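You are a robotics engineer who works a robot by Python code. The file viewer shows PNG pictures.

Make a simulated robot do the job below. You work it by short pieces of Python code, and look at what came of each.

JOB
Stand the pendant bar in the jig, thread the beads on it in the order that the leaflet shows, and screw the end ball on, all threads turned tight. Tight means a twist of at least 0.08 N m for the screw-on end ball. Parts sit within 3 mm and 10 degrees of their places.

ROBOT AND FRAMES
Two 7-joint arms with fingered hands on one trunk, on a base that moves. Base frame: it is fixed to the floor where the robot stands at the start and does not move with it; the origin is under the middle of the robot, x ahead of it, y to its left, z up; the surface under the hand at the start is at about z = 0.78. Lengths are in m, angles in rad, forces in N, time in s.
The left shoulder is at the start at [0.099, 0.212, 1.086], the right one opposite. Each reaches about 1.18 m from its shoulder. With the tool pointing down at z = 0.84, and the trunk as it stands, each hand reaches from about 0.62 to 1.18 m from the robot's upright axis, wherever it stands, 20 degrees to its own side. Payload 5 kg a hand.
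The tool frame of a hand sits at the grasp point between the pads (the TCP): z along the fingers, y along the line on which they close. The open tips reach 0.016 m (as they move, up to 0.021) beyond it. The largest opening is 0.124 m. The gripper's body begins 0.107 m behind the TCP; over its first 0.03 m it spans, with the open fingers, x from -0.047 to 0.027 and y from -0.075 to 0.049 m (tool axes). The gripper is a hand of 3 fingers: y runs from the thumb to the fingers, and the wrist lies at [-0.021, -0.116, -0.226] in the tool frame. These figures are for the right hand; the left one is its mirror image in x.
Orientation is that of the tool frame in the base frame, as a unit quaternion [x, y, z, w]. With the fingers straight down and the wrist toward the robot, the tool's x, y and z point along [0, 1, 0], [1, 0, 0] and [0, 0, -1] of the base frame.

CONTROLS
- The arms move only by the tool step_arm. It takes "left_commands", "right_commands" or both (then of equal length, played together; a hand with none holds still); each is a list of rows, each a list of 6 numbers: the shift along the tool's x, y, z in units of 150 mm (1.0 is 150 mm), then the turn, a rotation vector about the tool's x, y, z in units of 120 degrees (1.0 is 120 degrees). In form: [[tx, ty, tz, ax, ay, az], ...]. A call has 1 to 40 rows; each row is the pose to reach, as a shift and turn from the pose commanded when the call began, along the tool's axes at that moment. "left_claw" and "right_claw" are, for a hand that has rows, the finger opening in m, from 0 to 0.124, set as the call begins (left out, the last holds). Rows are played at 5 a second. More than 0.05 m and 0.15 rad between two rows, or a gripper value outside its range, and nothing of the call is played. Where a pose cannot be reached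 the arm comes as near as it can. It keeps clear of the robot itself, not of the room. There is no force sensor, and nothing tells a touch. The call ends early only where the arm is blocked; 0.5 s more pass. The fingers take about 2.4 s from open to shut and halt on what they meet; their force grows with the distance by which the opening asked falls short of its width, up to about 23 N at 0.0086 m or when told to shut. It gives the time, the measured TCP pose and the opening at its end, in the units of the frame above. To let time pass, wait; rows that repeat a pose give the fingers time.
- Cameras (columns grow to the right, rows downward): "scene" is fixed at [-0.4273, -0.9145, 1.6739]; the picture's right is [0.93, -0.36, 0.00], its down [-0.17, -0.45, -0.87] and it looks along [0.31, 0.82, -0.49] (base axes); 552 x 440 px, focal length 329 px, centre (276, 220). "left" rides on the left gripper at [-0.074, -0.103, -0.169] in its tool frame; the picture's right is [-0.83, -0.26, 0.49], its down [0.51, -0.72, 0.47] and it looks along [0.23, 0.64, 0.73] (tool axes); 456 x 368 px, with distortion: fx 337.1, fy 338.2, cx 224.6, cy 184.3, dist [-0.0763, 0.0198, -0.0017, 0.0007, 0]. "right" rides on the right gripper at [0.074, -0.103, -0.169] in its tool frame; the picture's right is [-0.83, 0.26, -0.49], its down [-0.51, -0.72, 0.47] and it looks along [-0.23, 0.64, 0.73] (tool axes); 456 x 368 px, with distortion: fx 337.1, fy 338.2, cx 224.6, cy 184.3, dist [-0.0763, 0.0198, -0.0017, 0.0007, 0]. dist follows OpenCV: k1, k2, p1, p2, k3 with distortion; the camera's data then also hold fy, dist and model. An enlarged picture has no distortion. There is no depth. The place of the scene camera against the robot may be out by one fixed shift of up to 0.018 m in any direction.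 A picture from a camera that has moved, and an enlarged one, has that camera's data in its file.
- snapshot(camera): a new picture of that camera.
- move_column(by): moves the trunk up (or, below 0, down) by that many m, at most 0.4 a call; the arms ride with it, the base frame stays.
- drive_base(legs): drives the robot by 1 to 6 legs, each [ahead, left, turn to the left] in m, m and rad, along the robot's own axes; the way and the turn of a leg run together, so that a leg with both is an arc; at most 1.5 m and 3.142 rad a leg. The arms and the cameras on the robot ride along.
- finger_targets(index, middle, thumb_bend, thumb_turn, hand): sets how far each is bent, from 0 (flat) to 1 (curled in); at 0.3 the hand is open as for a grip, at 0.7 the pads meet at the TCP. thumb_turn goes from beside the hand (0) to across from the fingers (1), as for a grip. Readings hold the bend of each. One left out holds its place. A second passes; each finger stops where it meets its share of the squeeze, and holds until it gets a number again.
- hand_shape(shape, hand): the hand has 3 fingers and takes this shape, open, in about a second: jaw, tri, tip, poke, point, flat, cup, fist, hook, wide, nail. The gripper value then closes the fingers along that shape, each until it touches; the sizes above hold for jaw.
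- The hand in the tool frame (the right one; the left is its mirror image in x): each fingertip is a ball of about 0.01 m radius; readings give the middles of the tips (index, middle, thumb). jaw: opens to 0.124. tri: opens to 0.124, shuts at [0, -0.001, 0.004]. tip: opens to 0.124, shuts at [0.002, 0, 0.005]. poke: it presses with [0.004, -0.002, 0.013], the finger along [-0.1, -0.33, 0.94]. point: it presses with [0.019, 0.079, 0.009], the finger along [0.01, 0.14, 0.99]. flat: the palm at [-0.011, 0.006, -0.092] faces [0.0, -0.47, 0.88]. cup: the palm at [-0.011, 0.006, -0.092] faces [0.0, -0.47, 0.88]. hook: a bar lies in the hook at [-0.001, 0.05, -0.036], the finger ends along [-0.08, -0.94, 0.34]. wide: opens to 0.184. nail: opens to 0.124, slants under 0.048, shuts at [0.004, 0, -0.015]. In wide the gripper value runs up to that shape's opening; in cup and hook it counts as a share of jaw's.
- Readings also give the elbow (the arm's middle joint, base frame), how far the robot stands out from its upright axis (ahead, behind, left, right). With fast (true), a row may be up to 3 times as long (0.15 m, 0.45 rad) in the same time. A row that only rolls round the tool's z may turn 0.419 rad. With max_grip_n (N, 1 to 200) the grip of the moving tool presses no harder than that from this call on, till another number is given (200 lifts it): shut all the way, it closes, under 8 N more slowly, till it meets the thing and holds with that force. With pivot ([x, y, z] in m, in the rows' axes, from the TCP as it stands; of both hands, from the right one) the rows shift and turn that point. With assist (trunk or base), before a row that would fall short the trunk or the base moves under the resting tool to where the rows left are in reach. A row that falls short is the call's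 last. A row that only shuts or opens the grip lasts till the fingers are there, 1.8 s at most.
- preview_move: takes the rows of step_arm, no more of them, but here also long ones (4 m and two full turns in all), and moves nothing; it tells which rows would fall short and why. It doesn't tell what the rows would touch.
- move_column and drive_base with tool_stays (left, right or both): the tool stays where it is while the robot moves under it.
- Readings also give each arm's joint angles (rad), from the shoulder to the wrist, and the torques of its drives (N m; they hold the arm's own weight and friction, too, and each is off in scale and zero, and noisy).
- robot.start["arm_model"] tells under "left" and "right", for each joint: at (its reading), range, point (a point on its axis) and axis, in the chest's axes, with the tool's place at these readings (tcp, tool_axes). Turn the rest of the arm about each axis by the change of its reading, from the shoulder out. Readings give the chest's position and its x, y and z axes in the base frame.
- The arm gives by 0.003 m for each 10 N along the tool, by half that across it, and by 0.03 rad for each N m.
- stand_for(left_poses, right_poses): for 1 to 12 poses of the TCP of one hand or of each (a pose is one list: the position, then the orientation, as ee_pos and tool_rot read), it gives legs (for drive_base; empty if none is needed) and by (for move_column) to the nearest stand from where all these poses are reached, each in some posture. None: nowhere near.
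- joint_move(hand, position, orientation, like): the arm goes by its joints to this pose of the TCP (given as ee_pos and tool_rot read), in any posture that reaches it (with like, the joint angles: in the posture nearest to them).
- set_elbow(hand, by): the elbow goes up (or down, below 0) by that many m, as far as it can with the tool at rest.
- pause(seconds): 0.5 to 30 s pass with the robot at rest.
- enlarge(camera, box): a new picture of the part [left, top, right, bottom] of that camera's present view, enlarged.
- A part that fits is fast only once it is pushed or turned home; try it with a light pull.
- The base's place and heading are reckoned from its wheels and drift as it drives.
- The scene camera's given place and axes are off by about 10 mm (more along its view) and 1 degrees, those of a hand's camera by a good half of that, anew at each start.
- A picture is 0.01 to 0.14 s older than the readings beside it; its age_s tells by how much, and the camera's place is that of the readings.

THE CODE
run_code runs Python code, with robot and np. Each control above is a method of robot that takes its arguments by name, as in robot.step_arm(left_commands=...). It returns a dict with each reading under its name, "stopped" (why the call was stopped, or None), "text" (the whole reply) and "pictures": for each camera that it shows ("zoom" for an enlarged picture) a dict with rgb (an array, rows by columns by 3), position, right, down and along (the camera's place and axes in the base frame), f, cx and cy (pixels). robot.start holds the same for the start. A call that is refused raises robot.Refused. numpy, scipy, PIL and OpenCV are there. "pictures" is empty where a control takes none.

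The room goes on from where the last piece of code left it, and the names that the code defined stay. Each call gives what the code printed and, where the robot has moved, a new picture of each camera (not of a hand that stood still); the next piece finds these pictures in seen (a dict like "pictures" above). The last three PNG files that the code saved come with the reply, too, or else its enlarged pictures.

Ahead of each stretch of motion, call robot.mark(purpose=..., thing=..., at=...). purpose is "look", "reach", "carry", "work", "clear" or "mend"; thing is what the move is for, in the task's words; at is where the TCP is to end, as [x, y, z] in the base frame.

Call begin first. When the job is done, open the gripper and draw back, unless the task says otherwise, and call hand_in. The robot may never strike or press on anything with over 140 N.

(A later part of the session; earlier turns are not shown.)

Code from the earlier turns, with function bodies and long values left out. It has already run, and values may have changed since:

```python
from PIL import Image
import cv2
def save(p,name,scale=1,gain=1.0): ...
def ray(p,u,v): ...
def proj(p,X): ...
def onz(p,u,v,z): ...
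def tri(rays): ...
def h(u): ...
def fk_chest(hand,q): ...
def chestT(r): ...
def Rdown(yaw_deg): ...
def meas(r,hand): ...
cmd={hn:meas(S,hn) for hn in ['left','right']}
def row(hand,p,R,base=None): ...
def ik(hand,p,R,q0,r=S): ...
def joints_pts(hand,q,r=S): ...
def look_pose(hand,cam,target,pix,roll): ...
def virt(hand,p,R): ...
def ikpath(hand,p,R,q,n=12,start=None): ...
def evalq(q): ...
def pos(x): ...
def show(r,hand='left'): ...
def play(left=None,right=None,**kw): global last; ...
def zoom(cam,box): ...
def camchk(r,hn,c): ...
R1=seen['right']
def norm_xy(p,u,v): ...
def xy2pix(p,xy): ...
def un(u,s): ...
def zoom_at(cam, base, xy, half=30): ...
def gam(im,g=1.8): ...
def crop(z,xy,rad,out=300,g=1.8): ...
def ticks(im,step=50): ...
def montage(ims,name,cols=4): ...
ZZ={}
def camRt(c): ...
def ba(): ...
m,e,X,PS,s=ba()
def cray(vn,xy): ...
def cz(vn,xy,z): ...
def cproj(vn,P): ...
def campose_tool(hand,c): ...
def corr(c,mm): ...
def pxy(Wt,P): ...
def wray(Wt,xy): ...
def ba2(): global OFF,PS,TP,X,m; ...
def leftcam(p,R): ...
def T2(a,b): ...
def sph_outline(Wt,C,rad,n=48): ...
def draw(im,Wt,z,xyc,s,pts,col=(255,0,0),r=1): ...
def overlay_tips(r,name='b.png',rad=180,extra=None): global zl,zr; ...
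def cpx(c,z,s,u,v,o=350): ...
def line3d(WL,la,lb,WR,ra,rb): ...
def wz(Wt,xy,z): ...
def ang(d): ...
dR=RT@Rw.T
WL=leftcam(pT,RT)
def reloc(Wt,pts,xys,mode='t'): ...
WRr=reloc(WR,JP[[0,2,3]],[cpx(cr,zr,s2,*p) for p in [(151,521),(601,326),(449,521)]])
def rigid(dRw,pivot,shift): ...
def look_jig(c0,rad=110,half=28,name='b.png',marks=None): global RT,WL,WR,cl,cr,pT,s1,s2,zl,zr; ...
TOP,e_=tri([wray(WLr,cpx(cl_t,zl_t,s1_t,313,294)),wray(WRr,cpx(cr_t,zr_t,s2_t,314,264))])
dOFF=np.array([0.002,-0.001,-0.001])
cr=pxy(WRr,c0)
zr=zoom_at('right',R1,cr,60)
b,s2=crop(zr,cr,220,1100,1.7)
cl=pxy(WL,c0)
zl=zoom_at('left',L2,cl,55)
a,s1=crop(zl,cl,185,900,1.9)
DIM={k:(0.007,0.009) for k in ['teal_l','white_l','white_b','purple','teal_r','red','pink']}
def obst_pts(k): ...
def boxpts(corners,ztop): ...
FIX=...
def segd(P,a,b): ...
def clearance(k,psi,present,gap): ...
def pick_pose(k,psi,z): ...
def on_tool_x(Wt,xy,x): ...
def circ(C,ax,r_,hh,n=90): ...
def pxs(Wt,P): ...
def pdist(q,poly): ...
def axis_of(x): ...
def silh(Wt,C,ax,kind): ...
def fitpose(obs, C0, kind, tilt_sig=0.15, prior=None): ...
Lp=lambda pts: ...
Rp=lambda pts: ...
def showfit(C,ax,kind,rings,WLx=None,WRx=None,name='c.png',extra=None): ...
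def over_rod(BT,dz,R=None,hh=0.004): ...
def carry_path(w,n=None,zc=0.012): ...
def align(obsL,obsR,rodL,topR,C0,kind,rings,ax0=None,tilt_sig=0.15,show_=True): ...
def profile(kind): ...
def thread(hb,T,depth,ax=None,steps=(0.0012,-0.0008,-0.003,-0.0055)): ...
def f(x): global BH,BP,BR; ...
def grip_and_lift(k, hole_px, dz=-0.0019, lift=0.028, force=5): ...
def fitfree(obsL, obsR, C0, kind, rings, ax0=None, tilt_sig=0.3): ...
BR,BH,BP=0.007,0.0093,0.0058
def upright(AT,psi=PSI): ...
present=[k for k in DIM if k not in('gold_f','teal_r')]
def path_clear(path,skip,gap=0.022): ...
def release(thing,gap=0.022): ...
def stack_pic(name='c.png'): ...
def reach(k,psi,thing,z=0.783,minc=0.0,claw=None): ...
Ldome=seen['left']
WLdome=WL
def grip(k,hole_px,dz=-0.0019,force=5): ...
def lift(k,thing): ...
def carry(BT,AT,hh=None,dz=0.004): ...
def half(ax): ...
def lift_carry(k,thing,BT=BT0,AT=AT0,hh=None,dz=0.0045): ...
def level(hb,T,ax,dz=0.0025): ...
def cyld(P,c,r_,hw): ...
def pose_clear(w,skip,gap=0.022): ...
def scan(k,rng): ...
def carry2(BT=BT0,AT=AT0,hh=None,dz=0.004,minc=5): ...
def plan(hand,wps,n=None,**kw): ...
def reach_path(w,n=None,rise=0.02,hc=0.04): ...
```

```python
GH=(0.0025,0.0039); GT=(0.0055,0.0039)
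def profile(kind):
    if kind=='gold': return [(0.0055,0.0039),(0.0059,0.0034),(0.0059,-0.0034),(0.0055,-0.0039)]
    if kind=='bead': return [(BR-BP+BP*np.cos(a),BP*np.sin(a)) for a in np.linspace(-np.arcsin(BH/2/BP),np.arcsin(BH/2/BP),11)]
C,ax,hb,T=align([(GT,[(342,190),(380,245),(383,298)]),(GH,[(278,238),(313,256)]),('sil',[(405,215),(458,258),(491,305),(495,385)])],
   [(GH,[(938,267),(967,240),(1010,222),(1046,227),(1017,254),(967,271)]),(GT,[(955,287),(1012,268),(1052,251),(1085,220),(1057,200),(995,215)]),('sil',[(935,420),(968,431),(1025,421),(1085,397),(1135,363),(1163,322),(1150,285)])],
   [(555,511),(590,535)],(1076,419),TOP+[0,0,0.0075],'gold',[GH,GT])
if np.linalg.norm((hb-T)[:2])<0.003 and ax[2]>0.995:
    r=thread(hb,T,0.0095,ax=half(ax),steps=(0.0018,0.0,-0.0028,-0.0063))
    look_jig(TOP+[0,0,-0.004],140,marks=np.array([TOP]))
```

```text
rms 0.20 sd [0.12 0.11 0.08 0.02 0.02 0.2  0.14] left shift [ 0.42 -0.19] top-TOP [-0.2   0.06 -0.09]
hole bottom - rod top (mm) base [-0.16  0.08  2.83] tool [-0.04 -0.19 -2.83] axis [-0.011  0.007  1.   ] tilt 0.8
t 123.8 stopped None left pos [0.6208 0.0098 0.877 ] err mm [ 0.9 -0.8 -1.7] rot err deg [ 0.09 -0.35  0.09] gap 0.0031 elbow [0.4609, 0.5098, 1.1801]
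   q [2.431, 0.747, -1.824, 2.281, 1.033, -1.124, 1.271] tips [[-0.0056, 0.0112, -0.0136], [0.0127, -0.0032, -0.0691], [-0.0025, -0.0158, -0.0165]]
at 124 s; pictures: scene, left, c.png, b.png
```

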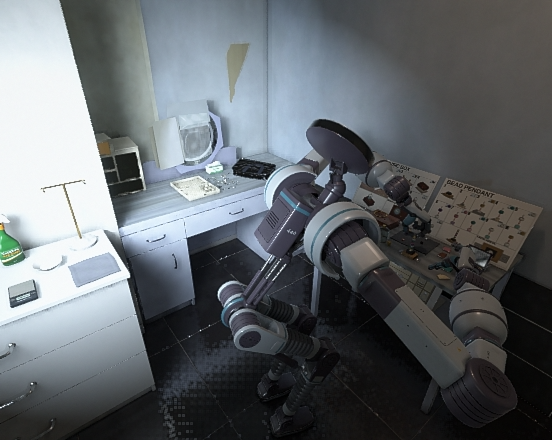

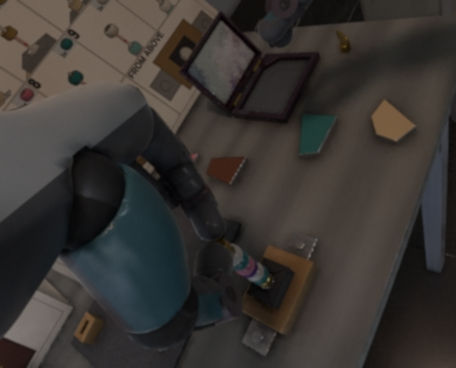

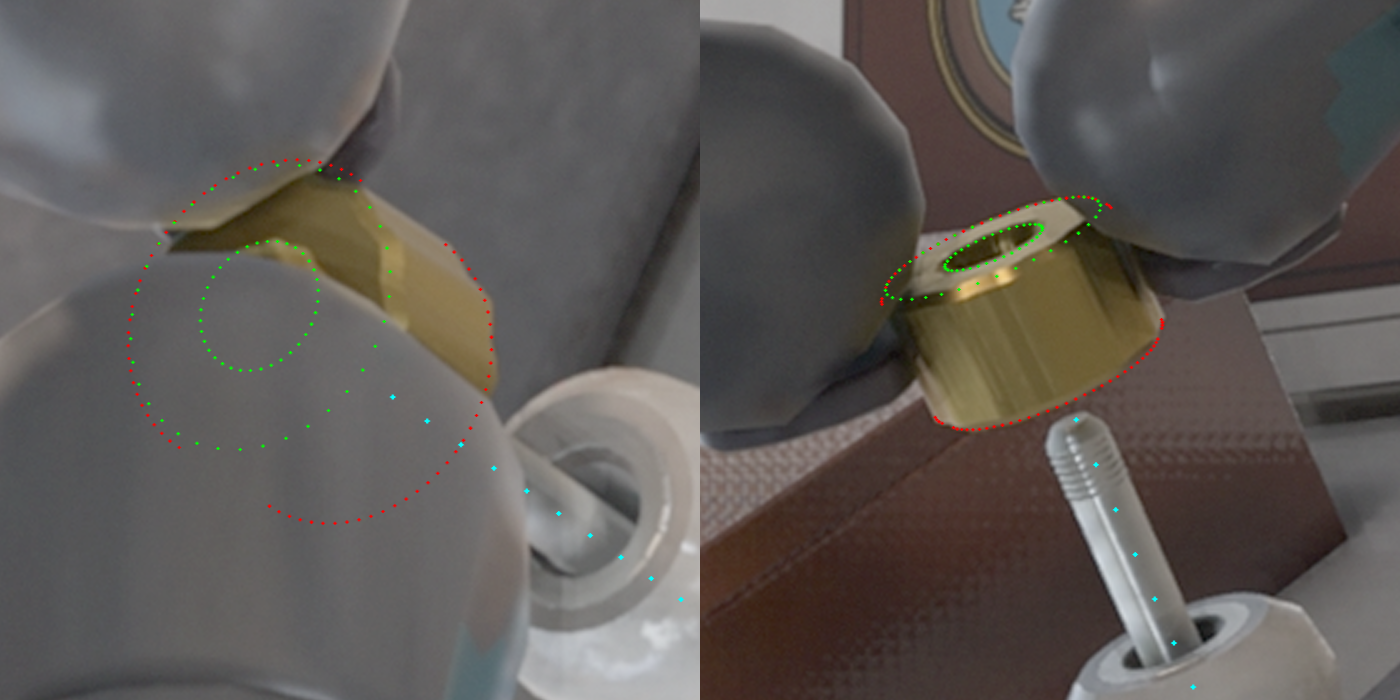

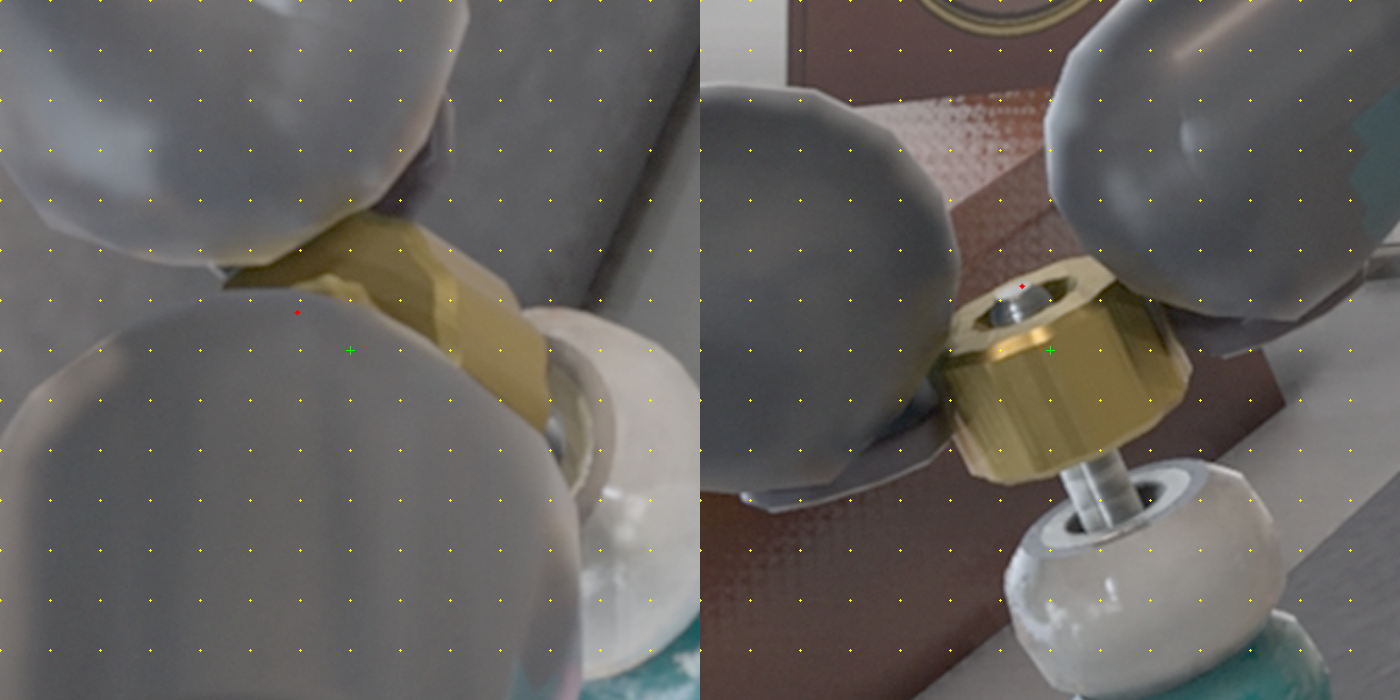

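```python
release('gold spacer bead (step 10)'); stack_pic('a.png')
look_jig(TOP+[0,0,-0.004],110,name='c.png',marks=np.array([TOP]))
Ctop=dict(zl=zl,zr=zr,cl=cl,cr=cr,s1=s1,s2=s2,WL=WL)
FIX['stack']=np.array([[TOP[0]+0.007*np.cos(t),TOP[1]+0.007*np.sin(t),zz_] for t in np.linspace(0,6.28,12) for zz_ in np.linspace(0.82,0.883,8)])
r=reach('ball',-27,'screw-on end ball',minc=4)
```

```text
t 125.3 stopped None left pos [0.6208 0.0099 0.877 ] err mm [ 0.9 -0.7 -1.7] rot err deg [ 0.09 -0.35  0.09] gap 0.0209 elbow [0.4609, 0.5098, 1.1801]
   q [2.431, 0.747, -1.824, 2.281, 1.033, -1.124, 1.271] tips [[-0.0051, 0.0214, -0.0134], [0.0133, -0.0038, -0.0568], [-0.003, -0.021, -0.016]]
clearance [(12, 'stac'), (20, 'jig'), (19, 'jig'), (33, 'stac'), (54, 'stac'), (75, 'stac'), (80, 'blac'), (54, 'leaf'), (34, 'leaf'), (23, 'leaf'), (15, 'leaf'), (13, 'leaf')]
t 128.2 stopped None left pos [0.7859 0.0855 0.7824] err mm [ 1.2  0.6 -1.6] rot err deg [0.   0.   0.18] gap 0.021 elbow [0.4638, 0.5157, 1.1221]
   q [2.274, 0.764, -1.887, 1.864, 1.058, -0.822, 0.874] tips [[-0.0051, 0.0214, -0.0134], [0.0133, -0.0038, -0.0568], [-0.003, -0.021, -0.016]]
at 128 s; pictures: scene, left, a.png, c.png, b.png
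```

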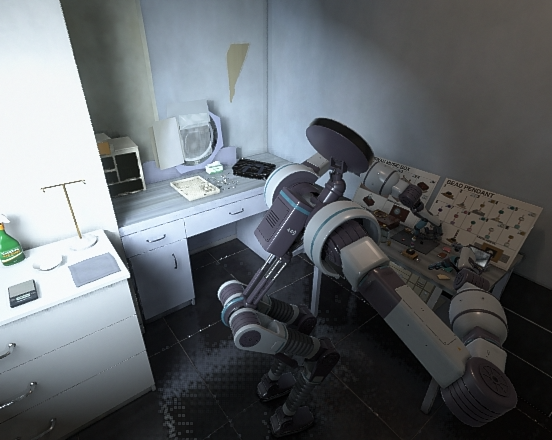

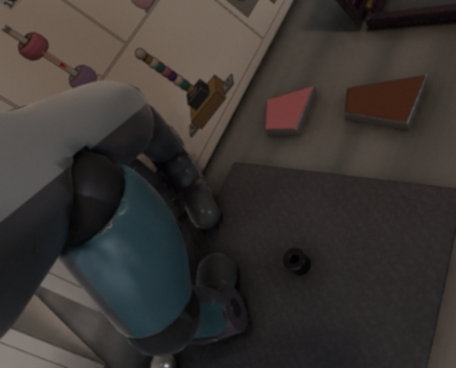

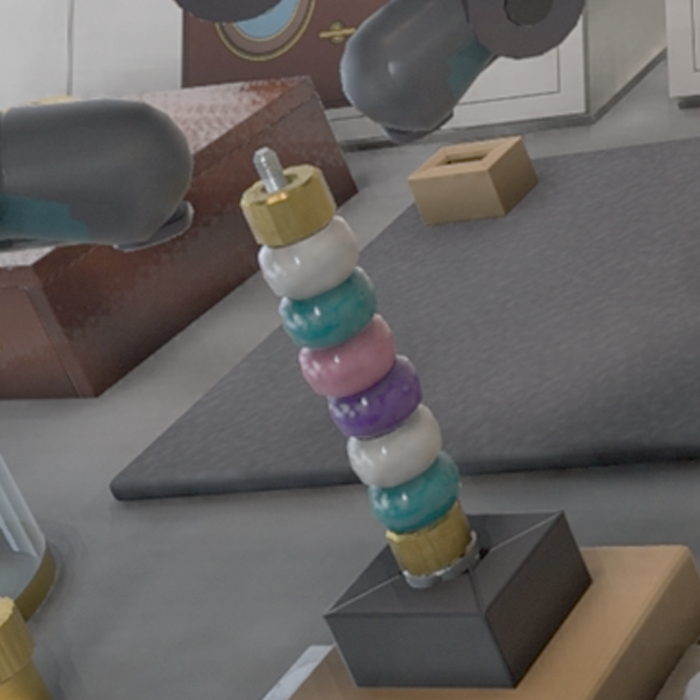

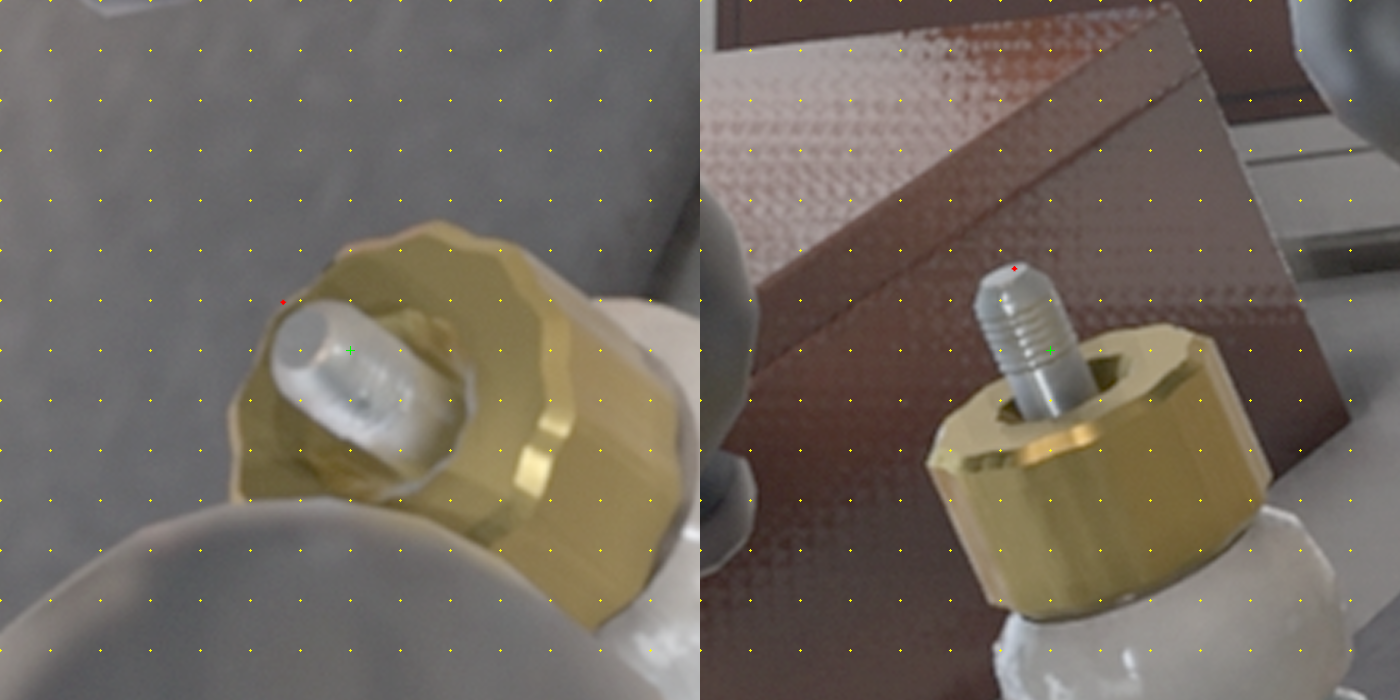

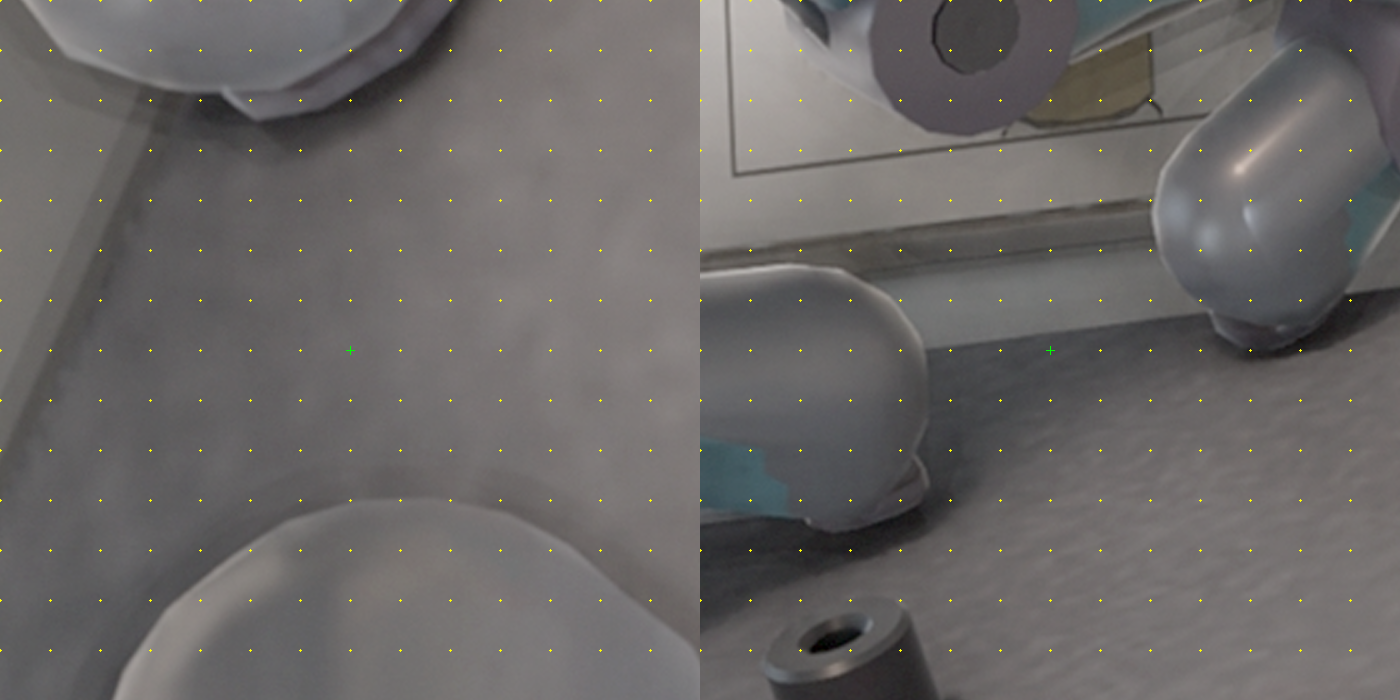

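```python
Lb=seen['left']
z=zoom('left',[110,300,230,368]); save(z,'a.png',2,1.9); zLb=z
z=zoom('right',[80,195,200,292]); save(z,'b.png',2,1.8); zRb=z
z=zoom('scene',[390,205,460,262]); save(z,'c.png',2,1.8); zSb=z
print(wz(WL,norm_xy(Lb,163,366),0.792))
```

```text
[0.7597 0.1499 0.792 ]
at 128 s; pictures: a.png, b.png, c.png
```

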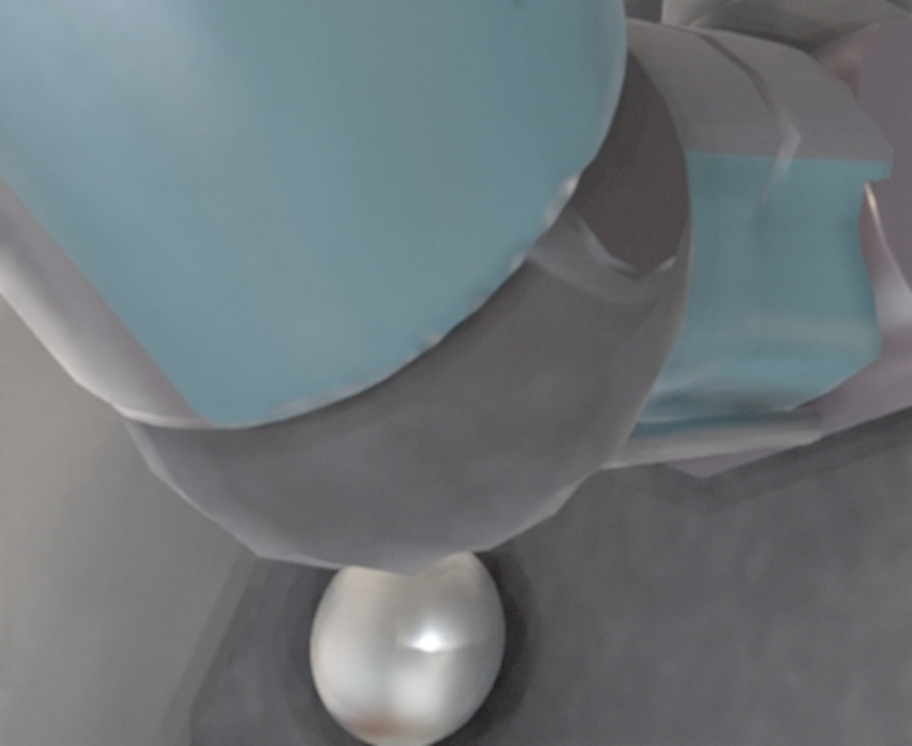

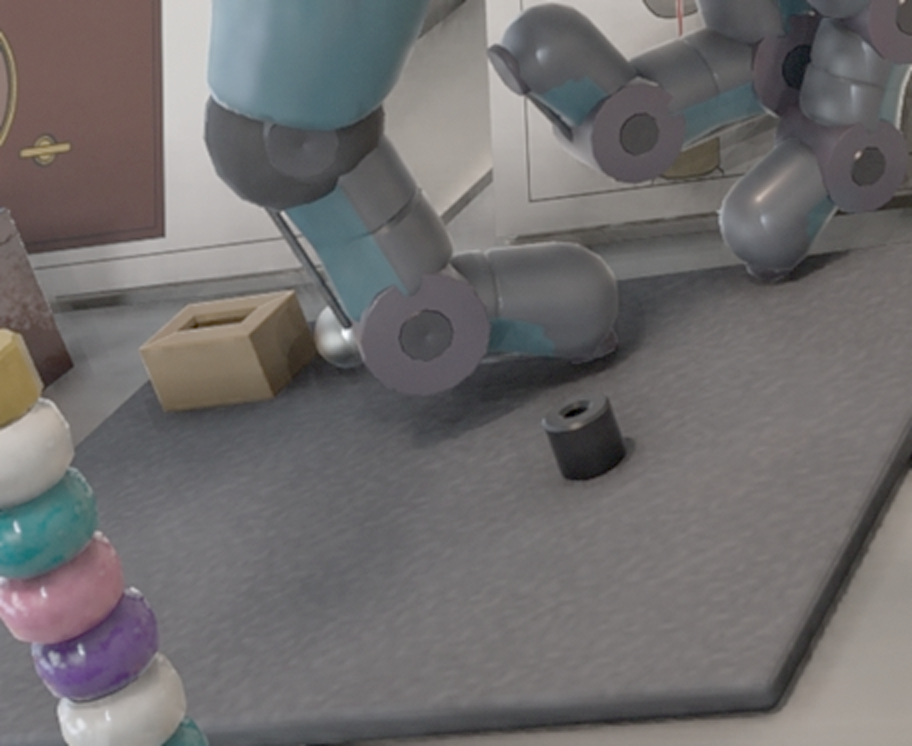

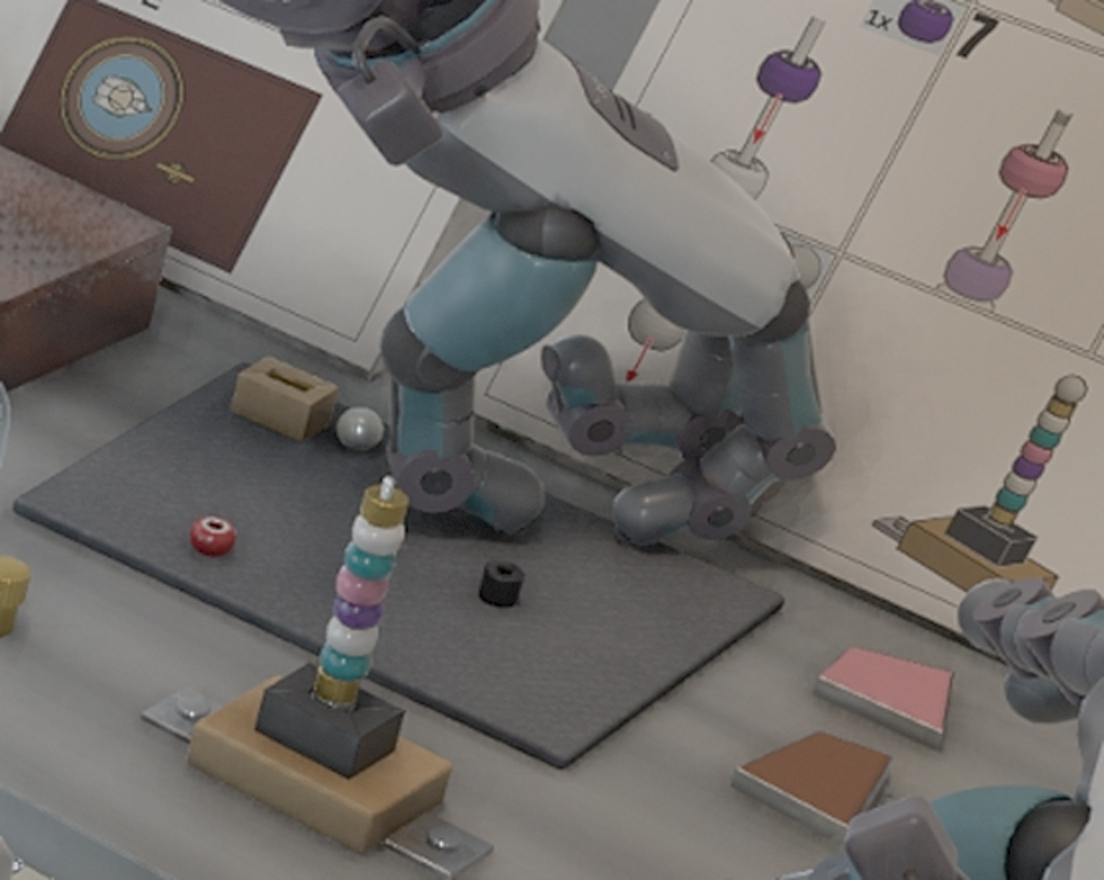

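```python
print('start',X['ball'])
print('at white_l',wz(WLdome,norm_xy(Ldome,190,130),0.7913))
w=pick_pose('white_b',63,0.783); Wb=leftcam(w[0]+dOFF,dR@w[1]); print('at white_b',wz(Wb,norm_xy(Lb,307,288),0.7913))
c=pxy(WRr,X['gold_r']+[0,0,0.003]); print('gold_r reach',wz(WRr,c+np.array([742-1050,272-350])/2.5/zr['f'],0.7913))
c=pxy(WRr,X['gold_r']+[0,0,0.03]); print('gold_r lift',wz(WRr,c+np.array([832-1050,600-350])/2.5/zr['f'],0.7913))
ra=wray(WL,norm_xy(zLb,h(408),h(641))); rb=wray(WRr,norm_xy(zRb,h(345),h(336))); rc=cray('S',norm_xy(zSb,h(360),h(429)))
print(tri([ra,rb,rc]),tri([ra,rc]))
zS3=zoom('scene',[405,225,425,241]); save(zS3,'a.png',1.5,1.8)
c=pxy(WRr,[0.76,0.15,0.792]); z=zoom_at('right',R1,c,28); b,_=crop(z,c,70,700); Image.fromarray(b).save('b.png')
```

```text
start [0.7841 0.0807 0.7913]
at white_l [0.7842 0.0802 0.7913]
at white_b [0.7851 0.0799 0.7913]
gold_r reach [0.7874 0.0819 0.7913]
gold_r lift [0.7819 0.0776 0.7913]
(array([0.7592, 0.1496, 0.7918]), [np.float64(0.0006192793993415544), np.float64(0.0007553119254151616), np.float64(0.000749243308008546)]) (array([0.7611, 0.1508, 0.7898]), [np.float64(1.53291447659824e-05), np.float64(1.5329144766225376e-05)])
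at 128 s; pictures: a.png, b.png
```

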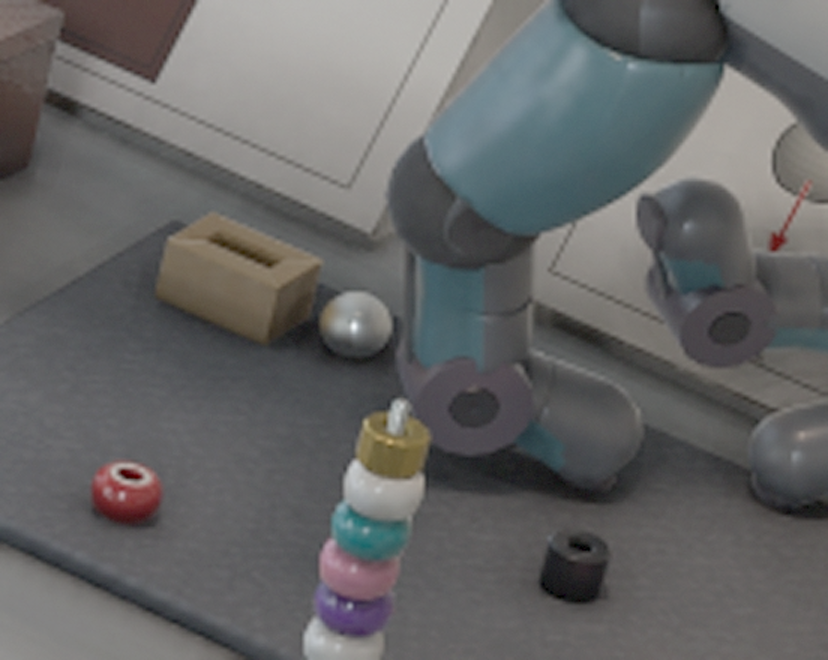

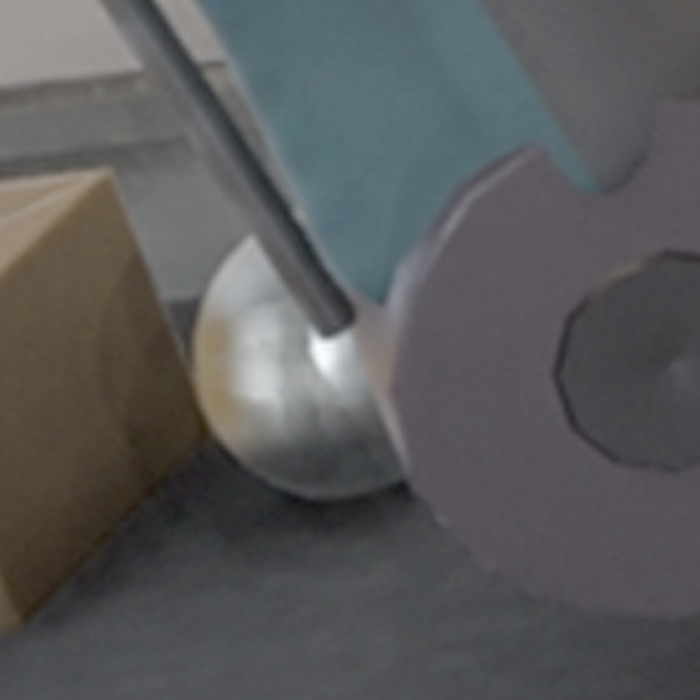

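```python
X['ball0']=X['ball'].copy(); X['ball']=np.array([0.7595,0.150,0.7915])
for gp in (0.026,0.02,0.008):
    print(gp,[(p,round(float(c[0])*1000,1),c[1][:8]) for p in range(0,40,5) for c in [pose_clear(pick_pose('ball',p,0.7805),'ball',gp)]])
w=pick_pose('ball',15,0.825); p0,Ra=cmd['left']
path=plan('left',[(p0+[-0.002,0,0.03],Ra),((p0+w[0])/2+[-0.004,0,0.032],Rdown(-5)),w])
pc=path_clear(path,None); print(pc)
if min(c[0] for c in pc)>3:
    robot.mark(purpose='mend',thing='screw-on end ball',at=list(map(float,w[0])))
    r=play(path)
    look_jig(X['ball']+[-0.003,0.006,0.002],150)
```

```text
0.026 [(0, -0.3, 'block'), (5, 1.3, 'block'), (10, 1.9, 'leaflet'), (15, 1.8, 'leaflet'), (20, 3.7, 'leaflet'), (25, 4.5, 'leaflet'), (30, 4.8, 'leaflet2'), (35, 3.3, 'leaflet2')]
0.02 [(0, -2.1, 'block'), (5, -0.5, 'block'), (10, 1.1, 'block'), (15, 2.7, 'block'), (20, 4.3, 'block'), (25, 5.8, 'block'), (30, 7.1, 'leaflet2'), (35, 5.9, 'leaflet2')]
0.008 [(0, -3.3, 'block'), (5, -1.9, 'block'), (10, -0.5, 'block'), (15, 0.8, 'block'), (20, 2.1, 'block'), (25, 3.4, 'block'), (30, 4.4, 'block'), (35, 3.4, 'block')]
[(16, 'leaf'), (24, 'leaf'), (31, 'leaf'), (34, 'leaf'), (35, 'leaf'), (35, 'leaf'), (34, 'leaf'), (32, 'leaf'), (29, 'leaf'), (27, 'leaf'), (25, 'leaf'), (24, 'leaf')]
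t 131.0 stopped None left pos [0.7598 0.1546 0.825 ] err mm [ 2.6 -0.5 -1. ] rot err deg [ 0.18 -0.14  0.02] gap 0.0213 elbow [0.4536, 0.5317, 1.1417]
   q [2.323, 0.806, -1.857, 2.014, 0.913, -1.339, 1.606] tips [[-0.0051, 0.0214, -0.0134], [0.0133, -0.0038, -0.0568], [-0.003, -0.021, -0.016]]
at 131 s; pictures: scene, left, b.png
```

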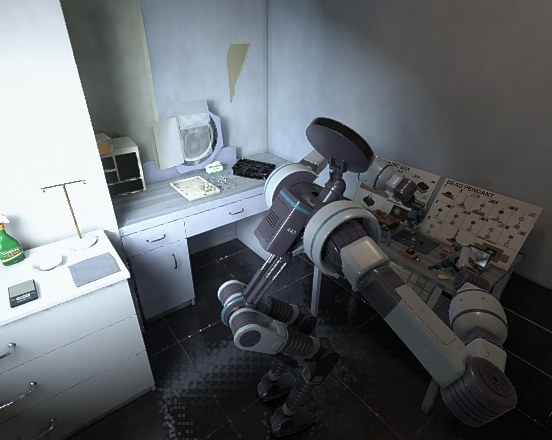

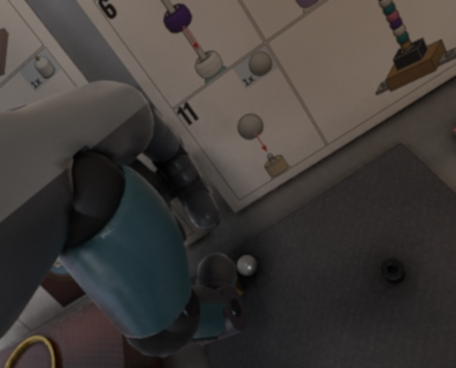

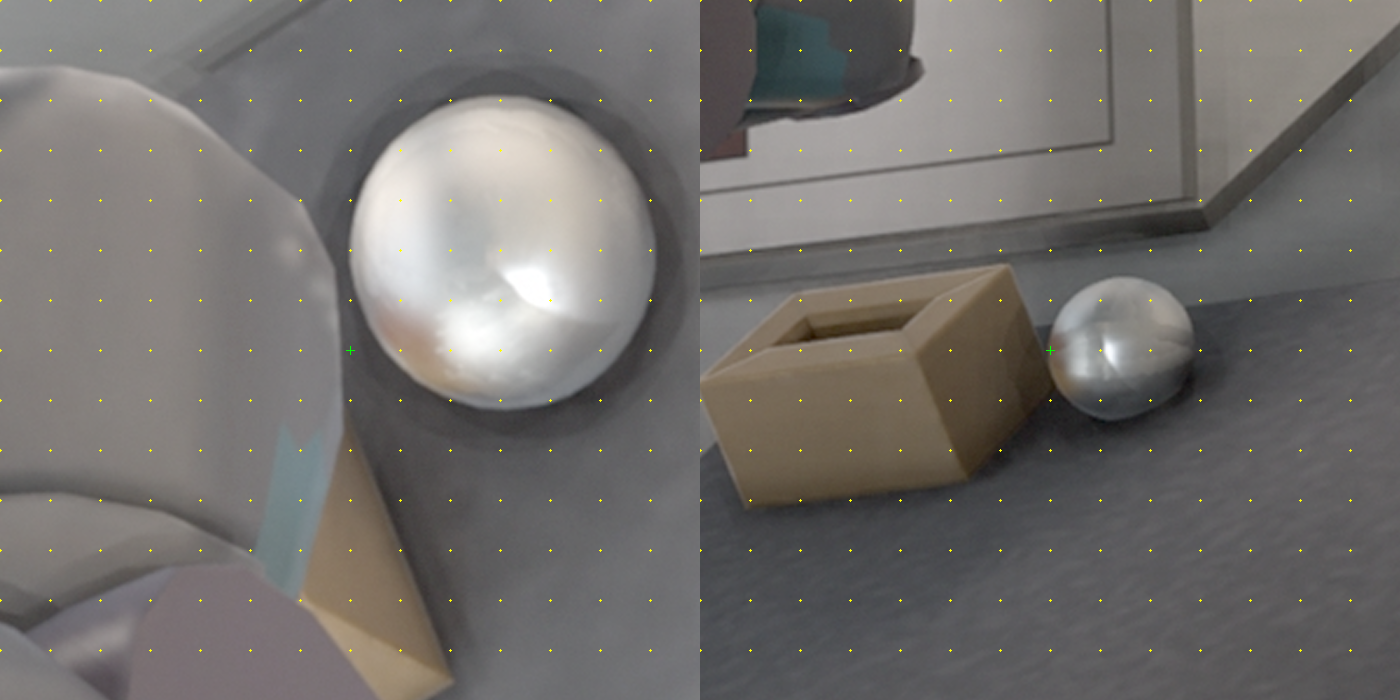

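```python
B,e_=tri([wray(WL,Lp([(503.5,252.5)])[0]),wray(WRr,Rp([(1121.5,349)])[0])]); print(B,e_)
print('block corner now',tri([wray(WL,Lp([(300,597)])[0]),wray(WRr,Rp([(917,355)])[0])]),tri([wray(WL,Lp([(453,682)])[0]),wray(WRr,Rp([(968,478)])[0])]))
def upright_crop(z,Wt,P,rad_mm=10,out=600,g=1.5):
    D=np.array(P)-Wt[1]; d=D/np.linalg.norm(D); r_=np.cross(d,[0,0,1.]); r_/=np.linalg.norm(r_); dn=np.cross(d,r_)
    t=np.linspace(-rad_mm,rad_mm,out)/1000; U,V=np.meshgrid(t,t)
    Q=P+U[...,None]*r_+V[...,None]*dn; q=pxs(Wt,Q.reshape(-1,3))
    mx=(q[:,0]*z['f']+z['cx']).reshape(out,out).astype(np.float32); my=(q[:,1]*z['f']+z['cy']).reshape(out,out).astype(np.float32)
    return cv2.remap(gam(z['rgb'],g),mx,my,cv2.INTER_CUBIC)
def ring_on(im,rad_mm,r_mm,col=(255,0,0)):
    n=im.shape[0]
    for t in np.linspace(0,2*np.pi,48,endpoint=False): cv2.circle(im,(int(round(n/2+np.cos(t)*r_mm/rad_mm*n/2)),int(round(n/2+np.sin(t)*r_mm/rad_mm*n/2))),1,col,-1)
    return im
o,d=wray(WRr,Rp([(1121.5,349)])[0]); Bn=o+d*((B-o)@d)
a=ring_on(upright_crop(ZZ['R1','ball'],PS['R1'],X['ball0']),10,7); b=ring_on(upright_crop(zr,WRr,Bn),10,7)
montage([a,b],'a.png',2)
```

```text
[0.7595 0.1485 0.7926] [np.float64(0.00031962725802708766), np.float64(0.0003196272580273938)]
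block corner now (array([0.7427, 0.1554, 0.8012]), [np.float64(0.00026494056433591905), np.float64(0.00026494056433601614)]) (array([0.7424, 0.1548, 0.7876]), [np.float64(0.00017197321968086127), np.float64(0.0001719732196807498)])
at 131 s; pictures: a.png
```

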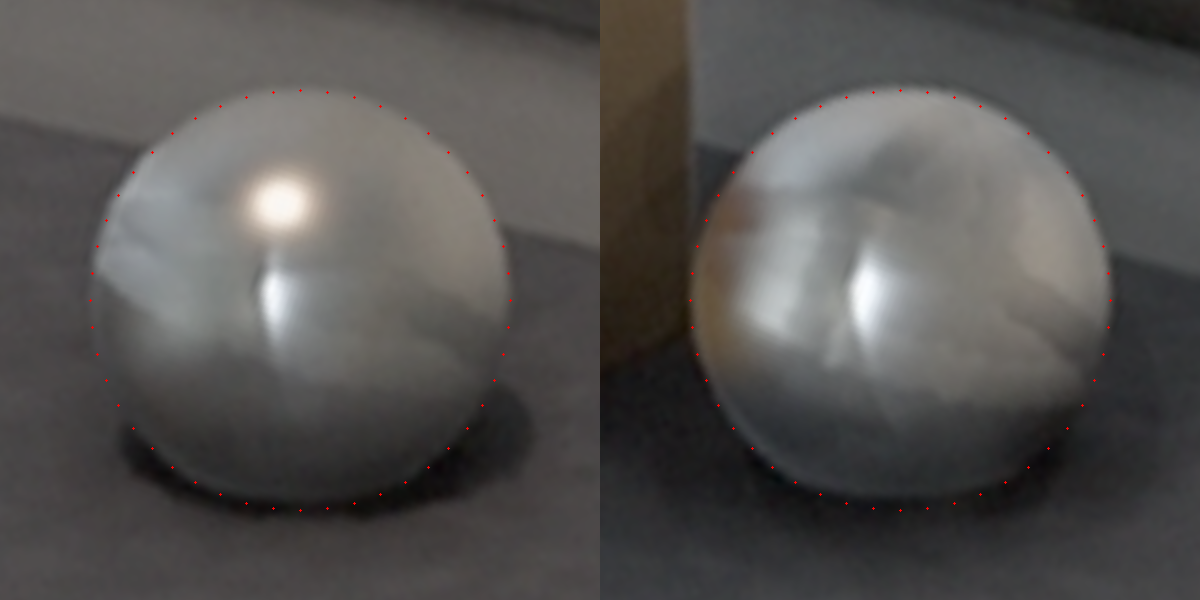

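```python
X['ball']=wz(WL,Lp([(503.5,252.5)])[0],0.7918); print(X['ball'])
w=pick_pose('ball',27,0.783); p0,Ra=cmd['left']
path=plan('left',[(w[0]+[0,0,0.022],w[1])],n=4)+[(w[0]+[0,0,d],w[1]) for d in (0.016,0.011,0.0065,0.0025,0)]
pc=path_clear(path,'ball',0.026); print(pc)
robot.mark(purpose='reach',thing='screw-on end ball',at=list(map(float,w[0])))
r=play(path,left_claw=0.026)
look_jig(X['ball']+[0,0,0.002],140)
```

```text
[0.7601 0.1487 0.7918]
[(21, 'leaf'), (19, 'leaf'), (17, 'leaf'), (15, 'leaf'), (13, 'leaf'), (10, 'leaf'), (8, 'leaf'), (7, 'leaf'), (6, 'leaf')]
t 133.3 stopped None left pos [0.758  0.1524 0.7821] err mm [ 1.  -1.2 -1.9] rot err deg [-0.16 -0.04 -0.03] gap 0.0242 elbow [0.4676, 0.5149, 1.1225]
   q [2.25, 0.747, -1.866, 1.977, 0.873, -1.449, 1.826] tips [[-0.0045, 0.0231, -0.0144], [0.0133, -0.0038, -0.0568], [-0.003, -0.0227, -0.0152]]
at 133 s; pictures: scene, left, b.png
```

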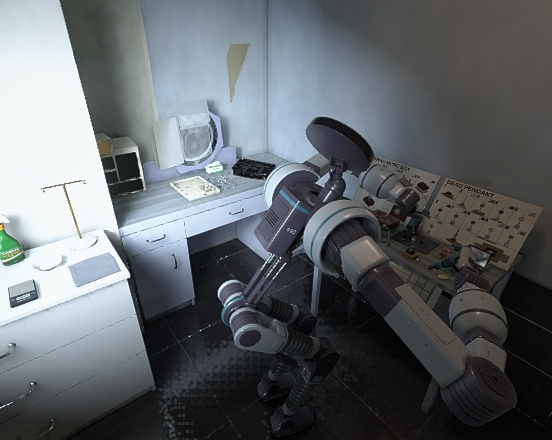

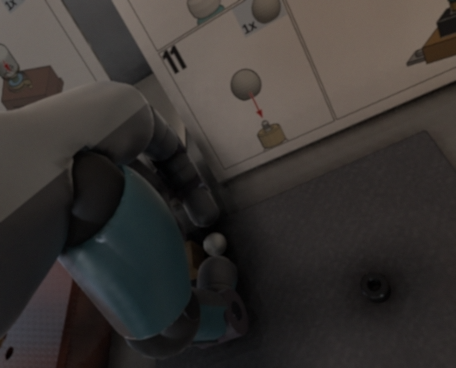

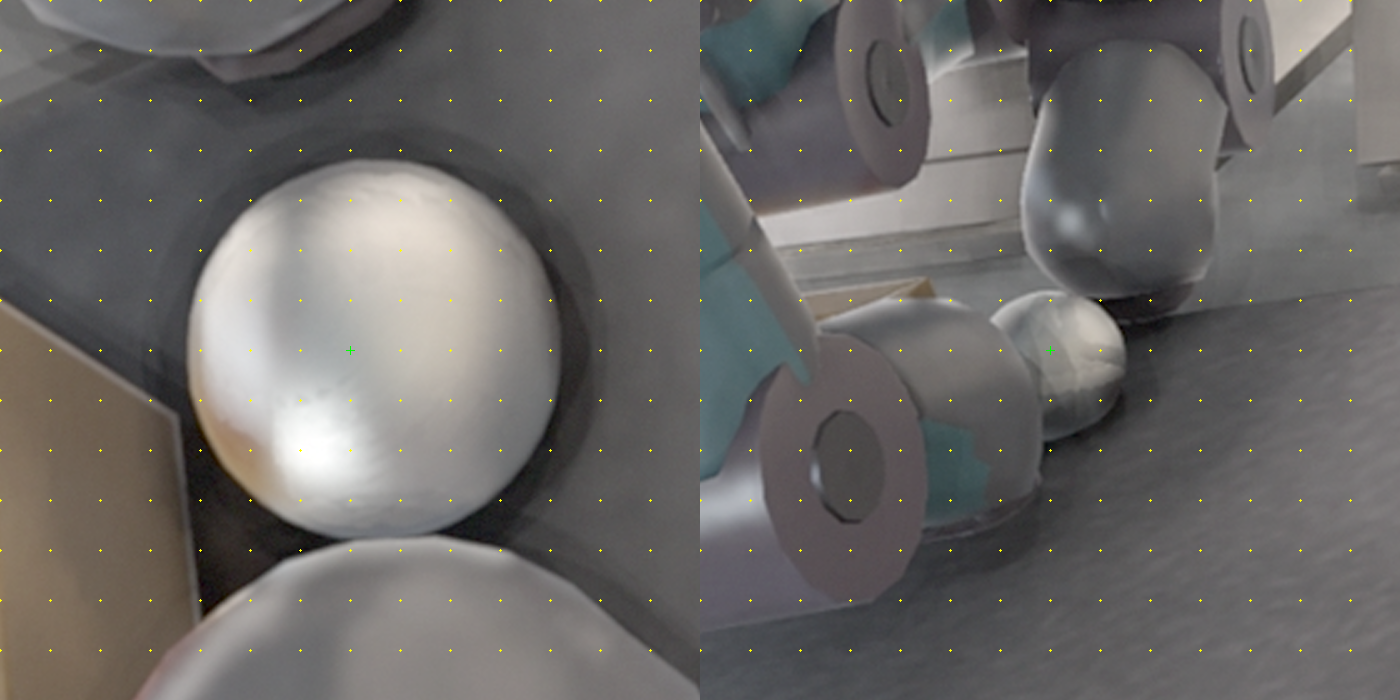

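```python
DIM['ball']=(0.007,0.0055)
grip('ball',(374.5,349),dz=-0.0028); look_jig(X['ball']+[0,0,0.002],140,name='a.png'); lift('ball','screw-on end ball')
```

```text
offset in pinch mm [0.04 1.02 0.  ]
t 134.0 stopped None left pos [0.7588 0.1538 0.7815] err mm [ 0.9 -0.3  0.3] rot err deg [-0.22 -0.14 -0.03] gap 0.0243 elbow [0.4694, 0.5113, 1.1209]
   q [2.246, 0.747, -1.866, 1.974, 0.867, -1.445, 1.826] tips [[-0.0045, 0.0231, -0.0144], [0.0133, -0.0038, -0.0568], [-0.003, -0.0227, -0.0152]]
t 135.7 stopped None left pos [0.759  0.1545 0.7818] err mm [1.1 0.4 0.6] rot err deg [-0.16 -0.04 -0.03] gap 0.0068 elbow [0.4694, 0.5113, 1.1209]
   q [2.246, 0.747, -1.866, 1.974, 0.867, -1.445, 1.824] tips [[-0.0068, 0.0122, -0.0142], [0.0126, -0.0052, -0.0642], [-0.0032, -0.0158, -0.0175]]
t 137.0 stopped None left pos [0.7607 0.1549 0.8076] err mm [ 2.8  0.8 -0.6] rot err deg [-0.16 -0.04 -0.03] gap 0.0061 elbow [0.465, 0.515, 1.1354]
   q [2.299, 0.754, -1.857, 1.99, 0.916, -1.463, 1.806] tips [[-0.0072, 0.0115, -0.014], [0.0121, -0.0045, -0.0678], [-0.0032, -0.0158, -0.0175]]
at 137 s; pictures: scene, left, a.png, b.png
```

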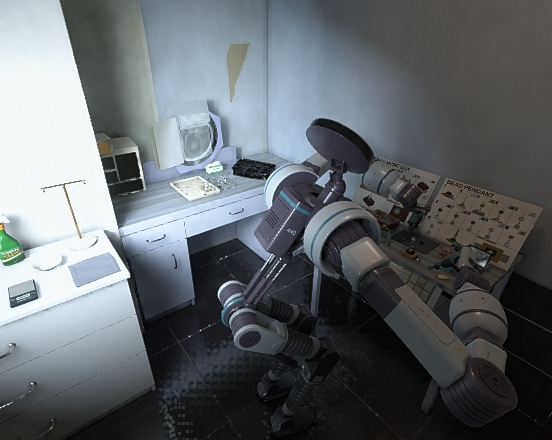

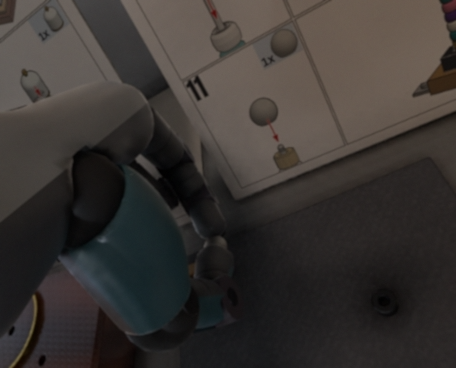

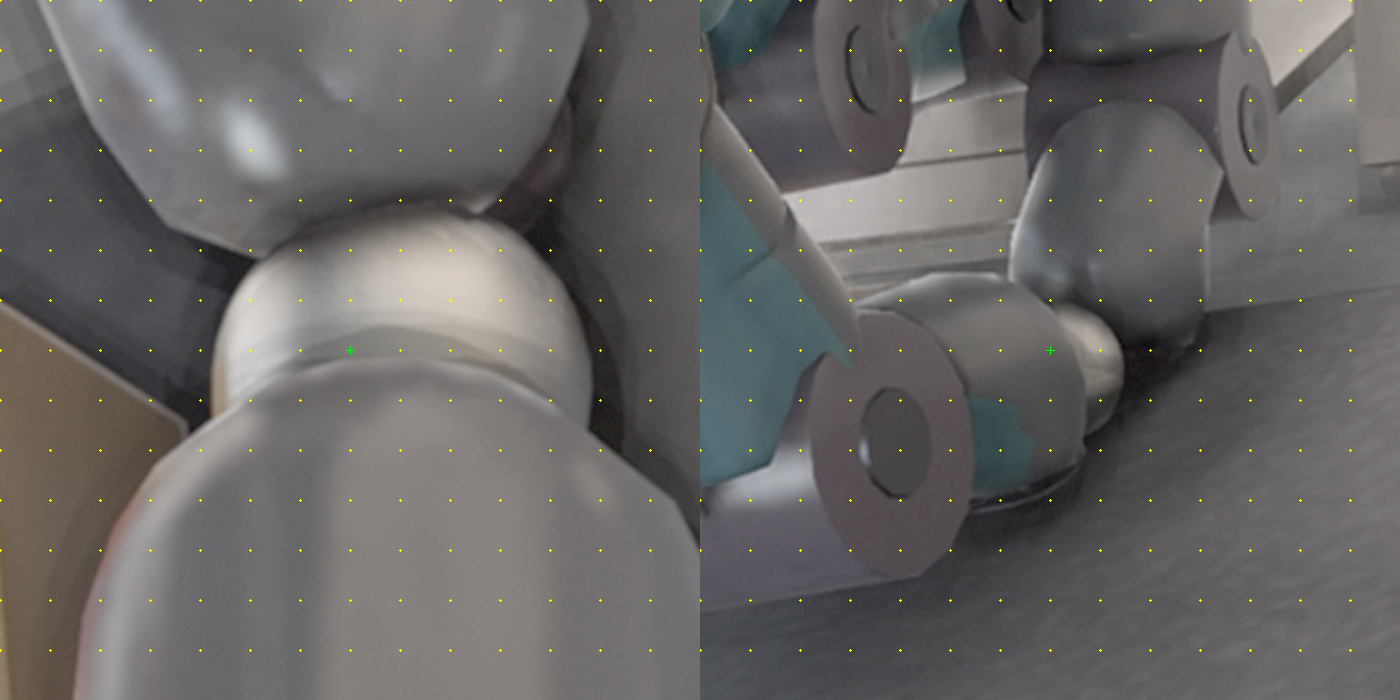

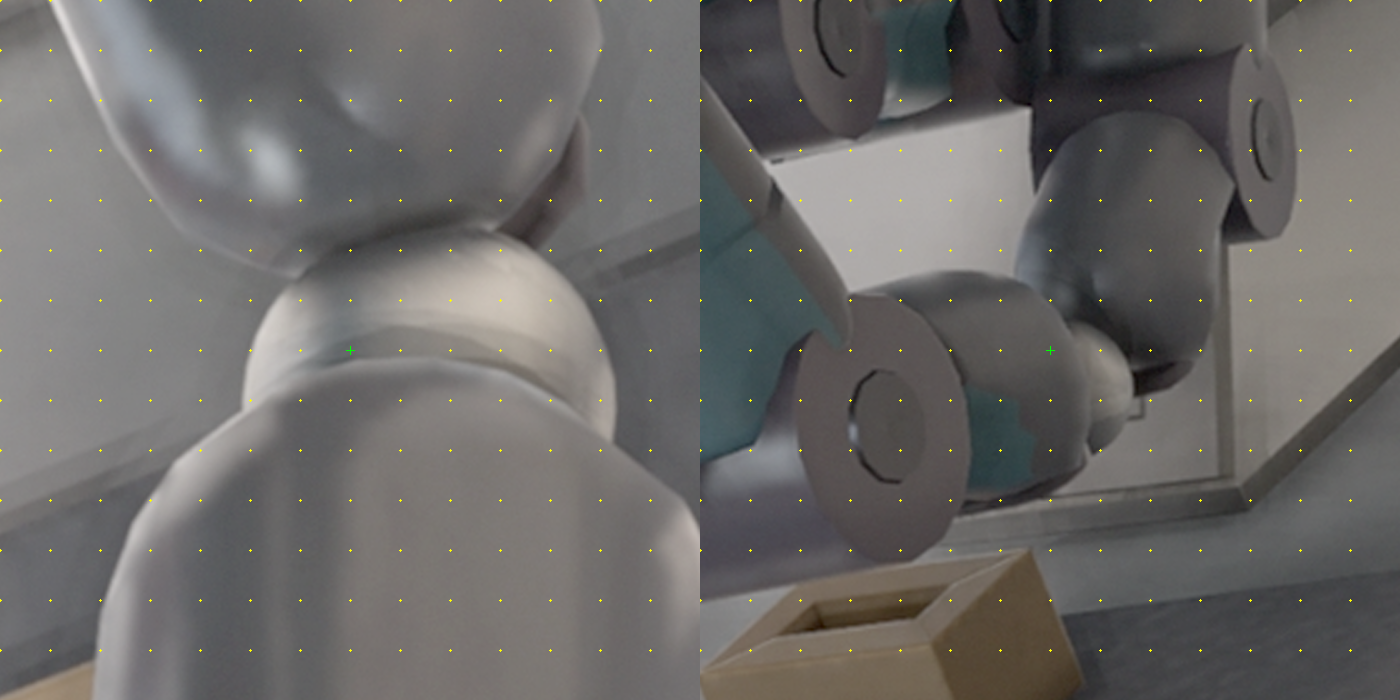

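```python
present.remove('ball'); carry2(BT=np.array([-0.005,-0.0015,-0.0095]),AT=np.array([0,-0.03,-0.9995]),hh=0.0054,dz=0.0045)
```

```text
[(21, 'bloc'), (33, 'leaf'), (44, 'leaf'), (57, 'leaf'), (68, 'leaf'), (82, 'leaf'), (100, 'leaf'), (91, 'stac'), (75, 'stac'), (61, 'stac'), (42, 'stac'), (25, 'jig'), (17, 'jig'), (14, 'jig'), (10, 'jig')]
t 140.3 stopped None left pos [0.62   0.011  0.8897] err mm [ 0.7  0.9 -0.7] rot err deg [ 0.26 -0.1  -0.07] gap 0.0061 elbow [0.4659, 0.5093, 1.1712]
   q [2.405, 0.742, -1.758, 2.269, 1.086, -1.183, 1.222] tips [[-0.0072, 0.0115, -0.014], [0.0121, -0.0045, -0.0678], [-0.0032, -0.0158, -0.0175]]
at 140 s; pictures: scene, left, b.png
```

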